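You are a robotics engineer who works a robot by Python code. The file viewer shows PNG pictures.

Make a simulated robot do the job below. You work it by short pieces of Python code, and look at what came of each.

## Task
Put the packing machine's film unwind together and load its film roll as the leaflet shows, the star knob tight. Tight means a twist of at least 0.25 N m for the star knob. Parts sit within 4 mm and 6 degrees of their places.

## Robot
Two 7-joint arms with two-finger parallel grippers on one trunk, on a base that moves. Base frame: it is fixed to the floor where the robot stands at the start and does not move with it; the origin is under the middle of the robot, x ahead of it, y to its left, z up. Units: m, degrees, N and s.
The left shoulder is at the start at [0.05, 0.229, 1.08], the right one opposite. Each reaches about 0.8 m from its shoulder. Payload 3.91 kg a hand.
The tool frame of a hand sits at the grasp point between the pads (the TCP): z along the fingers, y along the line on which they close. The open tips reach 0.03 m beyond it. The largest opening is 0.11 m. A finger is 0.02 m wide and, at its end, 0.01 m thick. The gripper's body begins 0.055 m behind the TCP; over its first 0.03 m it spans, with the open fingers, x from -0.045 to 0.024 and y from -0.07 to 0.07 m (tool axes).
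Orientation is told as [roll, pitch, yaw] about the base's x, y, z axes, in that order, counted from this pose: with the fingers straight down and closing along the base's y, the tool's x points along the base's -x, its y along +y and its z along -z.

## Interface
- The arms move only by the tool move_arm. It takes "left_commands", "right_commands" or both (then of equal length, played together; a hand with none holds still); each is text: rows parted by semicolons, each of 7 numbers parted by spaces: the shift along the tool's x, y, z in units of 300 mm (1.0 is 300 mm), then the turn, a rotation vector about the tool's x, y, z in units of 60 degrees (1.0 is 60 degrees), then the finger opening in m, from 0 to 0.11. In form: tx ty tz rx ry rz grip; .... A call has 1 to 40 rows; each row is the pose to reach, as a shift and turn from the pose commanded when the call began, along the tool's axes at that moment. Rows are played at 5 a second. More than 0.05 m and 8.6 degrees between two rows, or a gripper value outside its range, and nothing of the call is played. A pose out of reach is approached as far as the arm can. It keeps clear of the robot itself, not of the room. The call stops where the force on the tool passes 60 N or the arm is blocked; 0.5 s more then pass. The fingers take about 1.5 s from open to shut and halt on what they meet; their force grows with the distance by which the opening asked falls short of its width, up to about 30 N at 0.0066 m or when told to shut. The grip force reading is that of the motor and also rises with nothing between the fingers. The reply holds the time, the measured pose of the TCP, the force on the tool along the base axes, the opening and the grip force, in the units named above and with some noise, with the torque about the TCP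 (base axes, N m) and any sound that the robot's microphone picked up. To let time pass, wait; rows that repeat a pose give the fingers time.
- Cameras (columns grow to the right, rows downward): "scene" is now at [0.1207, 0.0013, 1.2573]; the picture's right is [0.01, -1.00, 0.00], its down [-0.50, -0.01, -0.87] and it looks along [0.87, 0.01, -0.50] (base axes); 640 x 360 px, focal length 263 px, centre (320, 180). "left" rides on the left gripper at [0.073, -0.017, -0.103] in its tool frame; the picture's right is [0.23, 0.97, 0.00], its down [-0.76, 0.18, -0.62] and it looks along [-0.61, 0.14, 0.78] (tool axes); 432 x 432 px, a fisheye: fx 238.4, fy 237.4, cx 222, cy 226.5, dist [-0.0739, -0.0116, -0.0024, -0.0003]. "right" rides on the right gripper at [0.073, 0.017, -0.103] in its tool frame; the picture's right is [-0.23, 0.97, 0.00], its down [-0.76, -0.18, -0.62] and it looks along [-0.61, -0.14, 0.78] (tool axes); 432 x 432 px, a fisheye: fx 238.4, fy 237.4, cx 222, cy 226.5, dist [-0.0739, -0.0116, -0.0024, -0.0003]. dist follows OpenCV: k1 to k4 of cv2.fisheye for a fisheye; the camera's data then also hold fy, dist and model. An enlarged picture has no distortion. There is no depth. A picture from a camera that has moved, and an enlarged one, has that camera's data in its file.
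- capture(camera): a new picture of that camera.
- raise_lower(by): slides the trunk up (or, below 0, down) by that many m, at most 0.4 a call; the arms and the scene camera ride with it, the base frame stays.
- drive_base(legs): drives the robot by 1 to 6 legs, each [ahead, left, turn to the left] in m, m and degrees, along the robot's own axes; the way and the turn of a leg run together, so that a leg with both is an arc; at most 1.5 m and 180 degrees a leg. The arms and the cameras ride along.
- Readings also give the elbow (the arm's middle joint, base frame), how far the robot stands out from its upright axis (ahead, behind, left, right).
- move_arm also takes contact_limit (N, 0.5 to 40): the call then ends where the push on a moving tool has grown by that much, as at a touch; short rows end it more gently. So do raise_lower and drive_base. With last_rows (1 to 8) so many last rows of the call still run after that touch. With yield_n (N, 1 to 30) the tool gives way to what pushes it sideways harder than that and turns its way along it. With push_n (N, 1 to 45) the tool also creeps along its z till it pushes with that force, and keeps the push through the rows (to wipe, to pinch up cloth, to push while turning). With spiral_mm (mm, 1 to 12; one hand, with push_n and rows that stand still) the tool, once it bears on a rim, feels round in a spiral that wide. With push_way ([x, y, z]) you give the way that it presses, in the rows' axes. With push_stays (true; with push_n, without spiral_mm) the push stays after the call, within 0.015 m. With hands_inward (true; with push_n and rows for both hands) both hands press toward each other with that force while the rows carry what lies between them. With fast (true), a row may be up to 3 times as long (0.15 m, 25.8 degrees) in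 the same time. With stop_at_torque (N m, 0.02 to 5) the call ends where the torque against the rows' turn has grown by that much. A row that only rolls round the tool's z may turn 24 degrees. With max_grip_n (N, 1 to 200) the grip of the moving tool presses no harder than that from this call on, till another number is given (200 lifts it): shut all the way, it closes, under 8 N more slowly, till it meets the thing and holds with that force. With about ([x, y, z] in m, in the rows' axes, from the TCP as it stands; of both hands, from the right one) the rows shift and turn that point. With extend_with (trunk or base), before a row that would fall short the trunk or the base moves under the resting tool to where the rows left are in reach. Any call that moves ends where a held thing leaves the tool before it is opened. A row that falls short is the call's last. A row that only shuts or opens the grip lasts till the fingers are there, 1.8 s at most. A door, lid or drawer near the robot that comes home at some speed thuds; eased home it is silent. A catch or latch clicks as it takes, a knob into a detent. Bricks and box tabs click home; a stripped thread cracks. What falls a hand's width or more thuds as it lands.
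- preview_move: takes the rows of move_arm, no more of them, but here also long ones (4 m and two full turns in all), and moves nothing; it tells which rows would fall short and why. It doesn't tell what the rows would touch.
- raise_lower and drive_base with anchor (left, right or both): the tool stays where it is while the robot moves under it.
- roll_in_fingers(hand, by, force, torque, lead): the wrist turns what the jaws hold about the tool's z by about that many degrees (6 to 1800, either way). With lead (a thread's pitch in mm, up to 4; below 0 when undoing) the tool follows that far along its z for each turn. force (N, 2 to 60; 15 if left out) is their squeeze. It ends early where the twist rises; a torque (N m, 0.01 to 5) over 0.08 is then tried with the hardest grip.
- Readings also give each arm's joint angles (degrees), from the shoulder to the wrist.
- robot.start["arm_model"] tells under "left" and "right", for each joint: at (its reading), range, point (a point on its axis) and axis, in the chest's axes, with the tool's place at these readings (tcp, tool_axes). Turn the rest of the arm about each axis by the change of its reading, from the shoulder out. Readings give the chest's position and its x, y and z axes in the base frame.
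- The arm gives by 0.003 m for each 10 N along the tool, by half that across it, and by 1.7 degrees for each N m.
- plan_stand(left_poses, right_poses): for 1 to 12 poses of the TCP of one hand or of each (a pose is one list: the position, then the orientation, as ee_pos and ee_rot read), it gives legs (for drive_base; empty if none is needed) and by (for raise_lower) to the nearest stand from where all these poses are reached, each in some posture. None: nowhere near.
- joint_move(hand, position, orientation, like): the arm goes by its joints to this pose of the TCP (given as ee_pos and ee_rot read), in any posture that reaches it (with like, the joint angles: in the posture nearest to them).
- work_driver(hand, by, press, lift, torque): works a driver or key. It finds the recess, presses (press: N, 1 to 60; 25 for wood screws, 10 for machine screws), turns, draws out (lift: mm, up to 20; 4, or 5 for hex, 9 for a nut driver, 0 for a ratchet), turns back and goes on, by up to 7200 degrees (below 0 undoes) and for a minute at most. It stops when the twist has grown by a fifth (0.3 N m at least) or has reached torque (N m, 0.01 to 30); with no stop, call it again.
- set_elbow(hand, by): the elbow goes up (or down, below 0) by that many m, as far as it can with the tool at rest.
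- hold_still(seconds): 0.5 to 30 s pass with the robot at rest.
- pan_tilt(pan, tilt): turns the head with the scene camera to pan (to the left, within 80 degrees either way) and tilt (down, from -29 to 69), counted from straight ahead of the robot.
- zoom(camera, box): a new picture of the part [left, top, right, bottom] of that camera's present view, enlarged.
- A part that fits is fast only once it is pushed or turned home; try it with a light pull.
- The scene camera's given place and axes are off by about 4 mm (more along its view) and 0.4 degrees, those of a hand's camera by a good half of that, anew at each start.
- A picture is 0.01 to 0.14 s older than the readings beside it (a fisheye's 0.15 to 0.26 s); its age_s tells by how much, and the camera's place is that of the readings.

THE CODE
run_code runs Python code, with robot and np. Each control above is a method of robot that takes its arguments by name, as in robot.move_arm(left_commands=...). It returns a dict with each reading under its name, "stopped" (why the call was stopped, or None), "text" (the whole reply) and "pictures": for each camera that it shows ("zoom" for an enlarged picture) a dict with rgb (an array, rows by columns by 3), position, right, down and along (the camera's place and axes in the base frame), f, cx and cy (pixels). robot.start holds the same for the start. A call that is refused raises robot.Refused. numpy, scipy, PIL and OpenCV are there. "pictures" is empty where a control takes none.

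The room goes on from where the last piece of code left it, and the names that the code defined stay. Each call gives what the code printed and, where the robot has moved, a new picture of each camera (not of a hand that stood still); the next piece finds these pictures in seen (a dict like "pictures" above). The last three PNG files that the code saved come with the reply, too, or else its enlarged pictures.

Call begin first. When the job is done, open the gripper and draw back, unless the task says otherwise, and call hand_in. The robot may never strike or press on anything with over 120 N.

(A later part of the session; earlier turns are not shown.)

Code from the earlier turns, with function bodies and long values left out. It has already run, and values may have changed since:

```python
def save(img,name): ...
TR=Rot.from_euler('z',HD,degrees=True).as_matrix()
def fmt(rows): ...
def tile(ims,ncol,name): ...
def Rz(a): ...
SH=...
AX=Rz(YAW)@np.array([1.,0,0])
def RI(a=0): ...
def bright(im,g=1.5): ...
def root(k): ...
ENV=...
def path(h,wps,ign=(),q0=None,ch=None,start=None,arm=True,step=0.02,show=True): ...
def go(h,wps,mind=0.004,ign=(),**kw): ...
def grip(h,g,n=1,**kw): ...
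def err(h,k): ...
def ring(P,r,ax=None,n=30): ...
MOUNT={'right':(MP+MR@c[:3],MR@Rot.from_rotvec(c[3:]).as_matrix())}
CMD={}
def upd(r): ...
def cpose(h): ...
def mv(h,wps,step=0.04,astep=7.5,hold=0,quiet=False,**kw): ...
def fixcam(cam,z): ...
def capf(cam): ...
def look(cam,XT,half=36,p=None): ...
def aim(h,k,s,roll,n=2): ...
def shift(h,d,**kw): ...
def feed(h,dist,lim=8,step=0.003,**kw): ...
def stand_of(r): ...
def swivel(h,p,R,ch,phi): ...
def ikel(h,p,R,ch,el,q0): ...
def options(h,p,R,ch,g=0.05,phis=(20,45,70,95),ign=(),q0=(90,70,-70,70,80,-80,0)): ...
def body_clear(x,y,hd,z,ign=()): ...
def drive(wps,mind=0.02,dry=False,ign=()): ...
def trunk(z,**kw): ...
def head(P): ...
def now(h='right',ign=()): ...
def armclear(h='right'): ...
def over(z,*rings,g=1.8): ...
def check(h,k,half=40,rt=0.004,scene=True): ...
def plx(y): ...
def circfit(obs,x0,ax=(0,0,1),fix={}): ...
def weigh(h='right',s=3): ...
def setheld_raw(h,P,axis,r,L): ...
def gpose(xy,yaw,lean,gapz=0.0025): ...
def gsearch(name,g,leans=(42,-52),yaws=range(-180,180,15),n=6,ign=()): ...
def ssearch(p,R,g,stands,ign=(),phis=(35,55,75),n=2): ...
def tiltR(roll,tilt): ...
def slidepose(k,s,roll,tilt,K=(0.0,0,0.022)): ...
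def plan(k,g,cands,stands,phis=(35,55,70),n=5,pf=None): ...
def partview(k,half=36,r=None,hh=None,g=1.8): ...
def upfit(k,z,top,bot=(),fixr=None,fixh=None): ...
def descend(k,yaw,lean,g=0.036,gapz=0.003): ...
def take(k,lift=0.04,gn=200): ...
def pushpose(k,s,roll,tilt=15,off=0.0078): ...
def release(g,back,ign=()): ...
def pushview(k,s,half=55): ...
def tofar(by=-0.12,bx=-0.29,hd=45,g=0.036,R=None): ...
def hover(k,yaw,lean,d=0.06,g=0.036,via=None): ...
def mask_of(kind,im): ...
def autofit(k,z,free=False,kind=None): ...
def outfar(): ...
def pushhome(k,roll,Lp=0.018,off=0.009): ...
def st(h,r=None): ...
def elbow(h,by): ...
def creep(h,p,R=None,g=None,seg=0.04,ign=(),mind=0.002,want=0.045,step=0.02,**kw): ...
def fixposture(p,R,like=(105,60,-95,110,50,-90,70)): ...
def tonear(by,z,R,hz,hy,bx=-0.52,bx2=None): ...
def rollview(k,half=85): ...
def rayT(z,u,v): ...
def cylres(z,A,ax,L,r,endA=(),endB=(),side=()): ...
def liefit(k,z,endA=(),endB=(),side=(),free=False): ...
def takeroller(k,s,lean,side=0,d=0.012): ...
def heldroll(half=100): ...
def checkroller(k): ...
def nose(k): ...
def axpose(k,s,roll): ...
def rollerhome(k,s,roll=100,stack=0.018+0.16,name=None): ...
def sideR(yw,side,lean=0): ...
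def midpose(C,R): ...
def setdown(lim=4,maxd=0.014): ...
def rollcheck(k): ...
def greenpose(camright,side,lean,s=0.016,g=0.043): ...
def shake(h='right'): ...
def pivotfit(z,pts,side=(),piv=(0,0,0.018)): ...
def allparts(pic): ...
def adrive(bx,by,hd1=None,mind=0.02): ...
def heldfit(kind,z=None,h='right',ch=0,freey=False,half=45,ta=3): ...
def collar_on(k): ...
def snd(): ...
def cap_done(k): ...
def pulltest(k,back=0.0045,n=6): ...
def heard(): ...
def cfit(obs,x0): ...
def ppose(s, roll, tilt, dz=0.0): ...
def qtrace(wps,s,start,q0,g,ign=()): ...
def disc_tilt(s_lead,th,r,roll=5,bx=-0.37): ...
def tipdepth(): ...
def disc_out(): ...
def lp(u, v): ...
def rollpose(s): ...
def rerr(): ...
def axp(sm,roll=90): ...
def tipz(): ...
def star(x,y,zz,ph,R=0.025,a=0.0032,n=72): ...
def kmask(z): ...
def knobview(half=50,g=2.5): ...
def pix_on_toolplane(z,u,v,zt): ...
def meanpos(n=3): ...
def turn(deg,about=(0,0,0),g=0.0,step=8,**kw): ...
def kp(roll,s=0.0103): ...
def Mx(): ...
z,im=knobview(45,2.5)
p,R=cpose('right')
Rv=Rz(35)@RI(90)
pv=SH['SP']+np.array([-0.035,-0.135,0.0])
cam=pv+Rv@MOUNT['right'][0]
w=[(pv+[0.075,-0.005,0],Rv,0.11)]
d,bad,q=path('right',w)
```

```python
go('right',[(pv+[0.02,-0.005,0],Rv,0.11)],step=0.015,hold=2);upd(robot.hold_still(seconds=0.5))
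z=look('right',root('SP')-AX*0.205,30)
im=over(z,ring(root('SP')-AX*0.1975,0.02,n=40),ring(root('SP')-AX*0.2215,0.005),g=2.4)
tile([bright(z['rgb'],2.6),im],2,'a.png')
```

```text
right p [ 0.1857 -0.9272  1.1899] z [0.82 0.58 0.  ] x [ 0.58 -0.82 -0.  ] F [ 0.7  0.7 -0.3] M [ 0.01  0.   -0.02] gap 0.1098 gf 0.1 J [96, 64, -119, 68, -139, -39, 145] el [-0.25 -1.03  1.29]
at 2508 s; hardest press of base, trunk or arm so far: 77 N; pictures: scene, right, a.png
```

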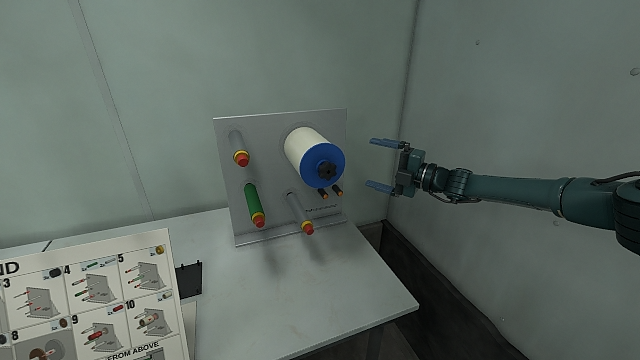

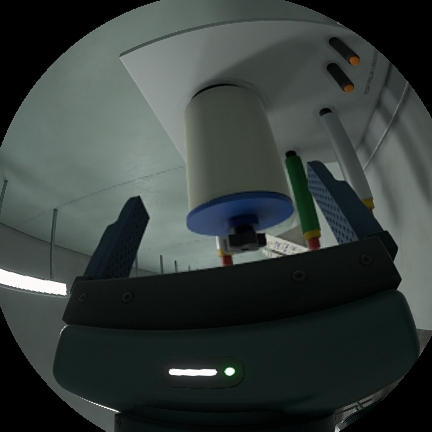

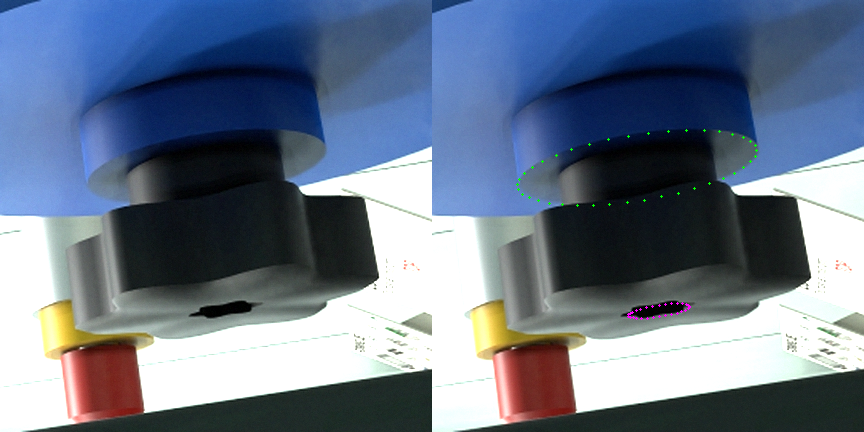

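```python
go('right',[(SH['SP']+[-0.10,-0.10,0],Rz(15)@RI(90),0.11),([0.05,-0.86,1.24],RI(90),0.11)],step=0.02,astep=5,hold=2)
drive([(-0.56,-0.42,0)])
upd(robot.hold_still(seconds=3))
head([0.3,-0.72,1.1])
zs=look('scene',[0.3,-0.73,1.11],85);save(bright(zs['rgb'],1.3),'a.png')
ims=[bright(look('scene',SH[k]+AX*0.10,32)['rgb'],1.4) for k in ('S1','S2','S3')]+[bright(look('scene',SH['SP']+AX*0.08,40)['rgb'],1.4)]
tile(ims,2,'b.png')
head([0.3,-0.25,0.95]);save(bright(capf('scene')['rgb'],1.2),'c.png');now()
```

```text
right p [ 0.0505 -0.8603  1.24  ] z [ 1.    0.01 -0.  ] x [ 0.01 -1.   -0.  ] F [-0.1 -0.6 -0.2] M [-0.02 -0.01  0.01] gap 0.1098 gf 0.1 J [88, 84, -98, 131, -14, -47, 10] el [-0.36 -1.07  1.28] 
drive clearance (0.089, 'bin', 'legs')
base [-0.566 -0.422] 0.5 None
clear now [(0.2125, 'kn', 'fing'), (0.2236, 'SP', 'fing'), (0.2387, 'fhub', 'fing')]
at 2518 s; hardest press of base, trunk or arm so far: 77 N; pictures: scene, right, left, a.png, b.png, c.png
```

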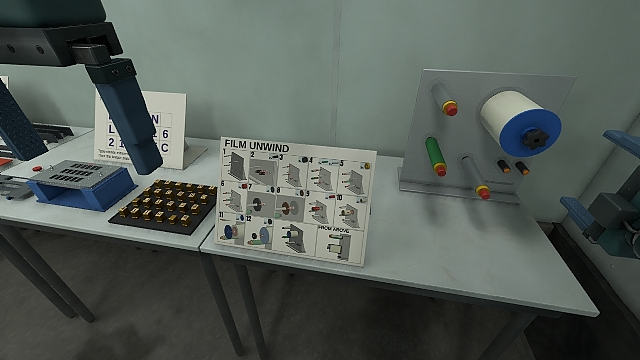

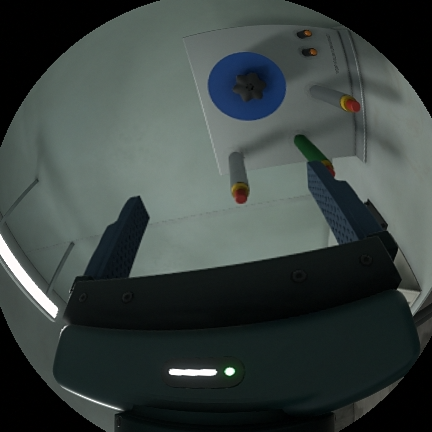

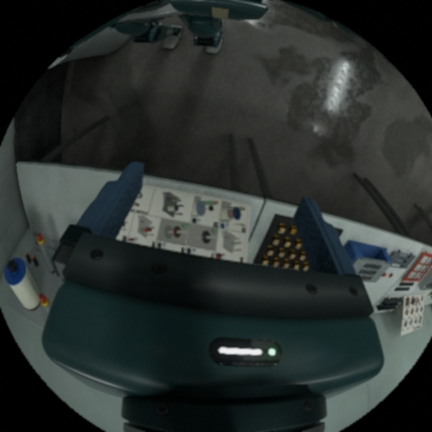

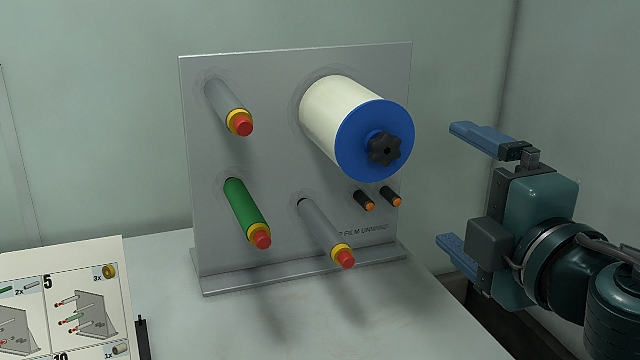

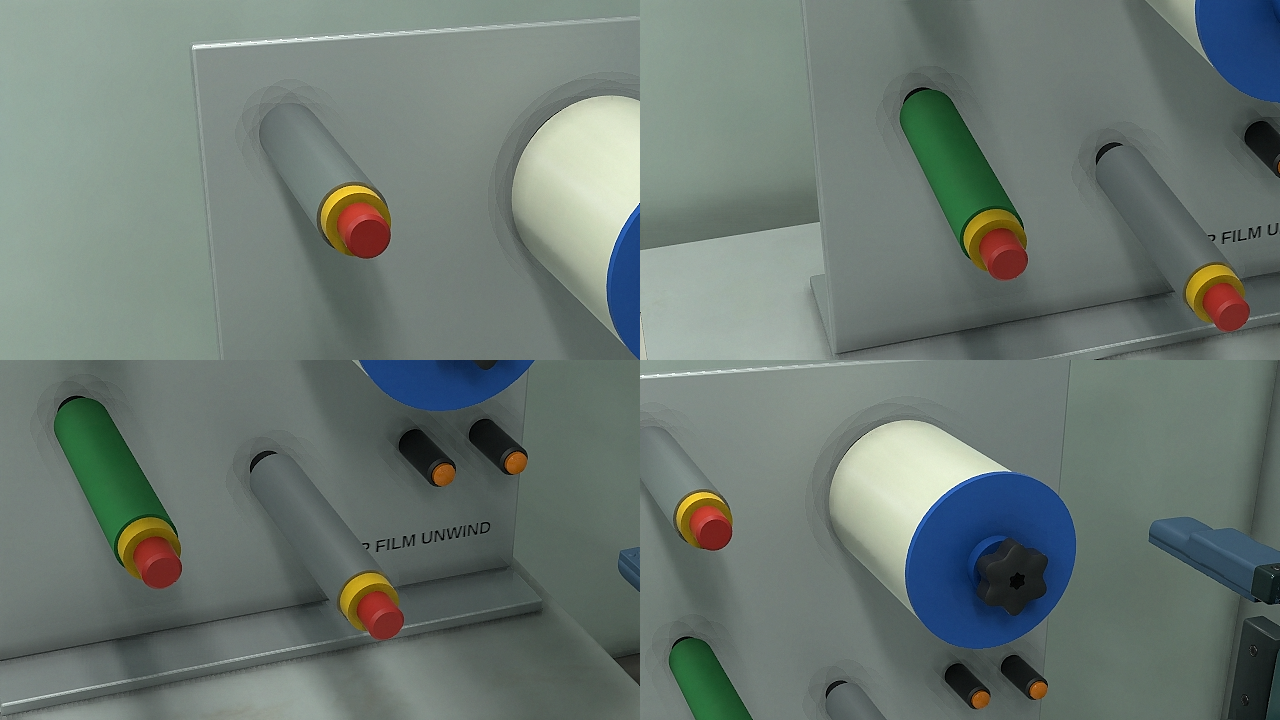

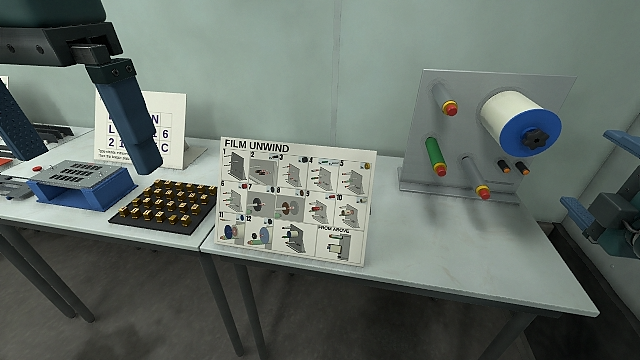

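Request:
hand_in()

```text
Handed in.
```

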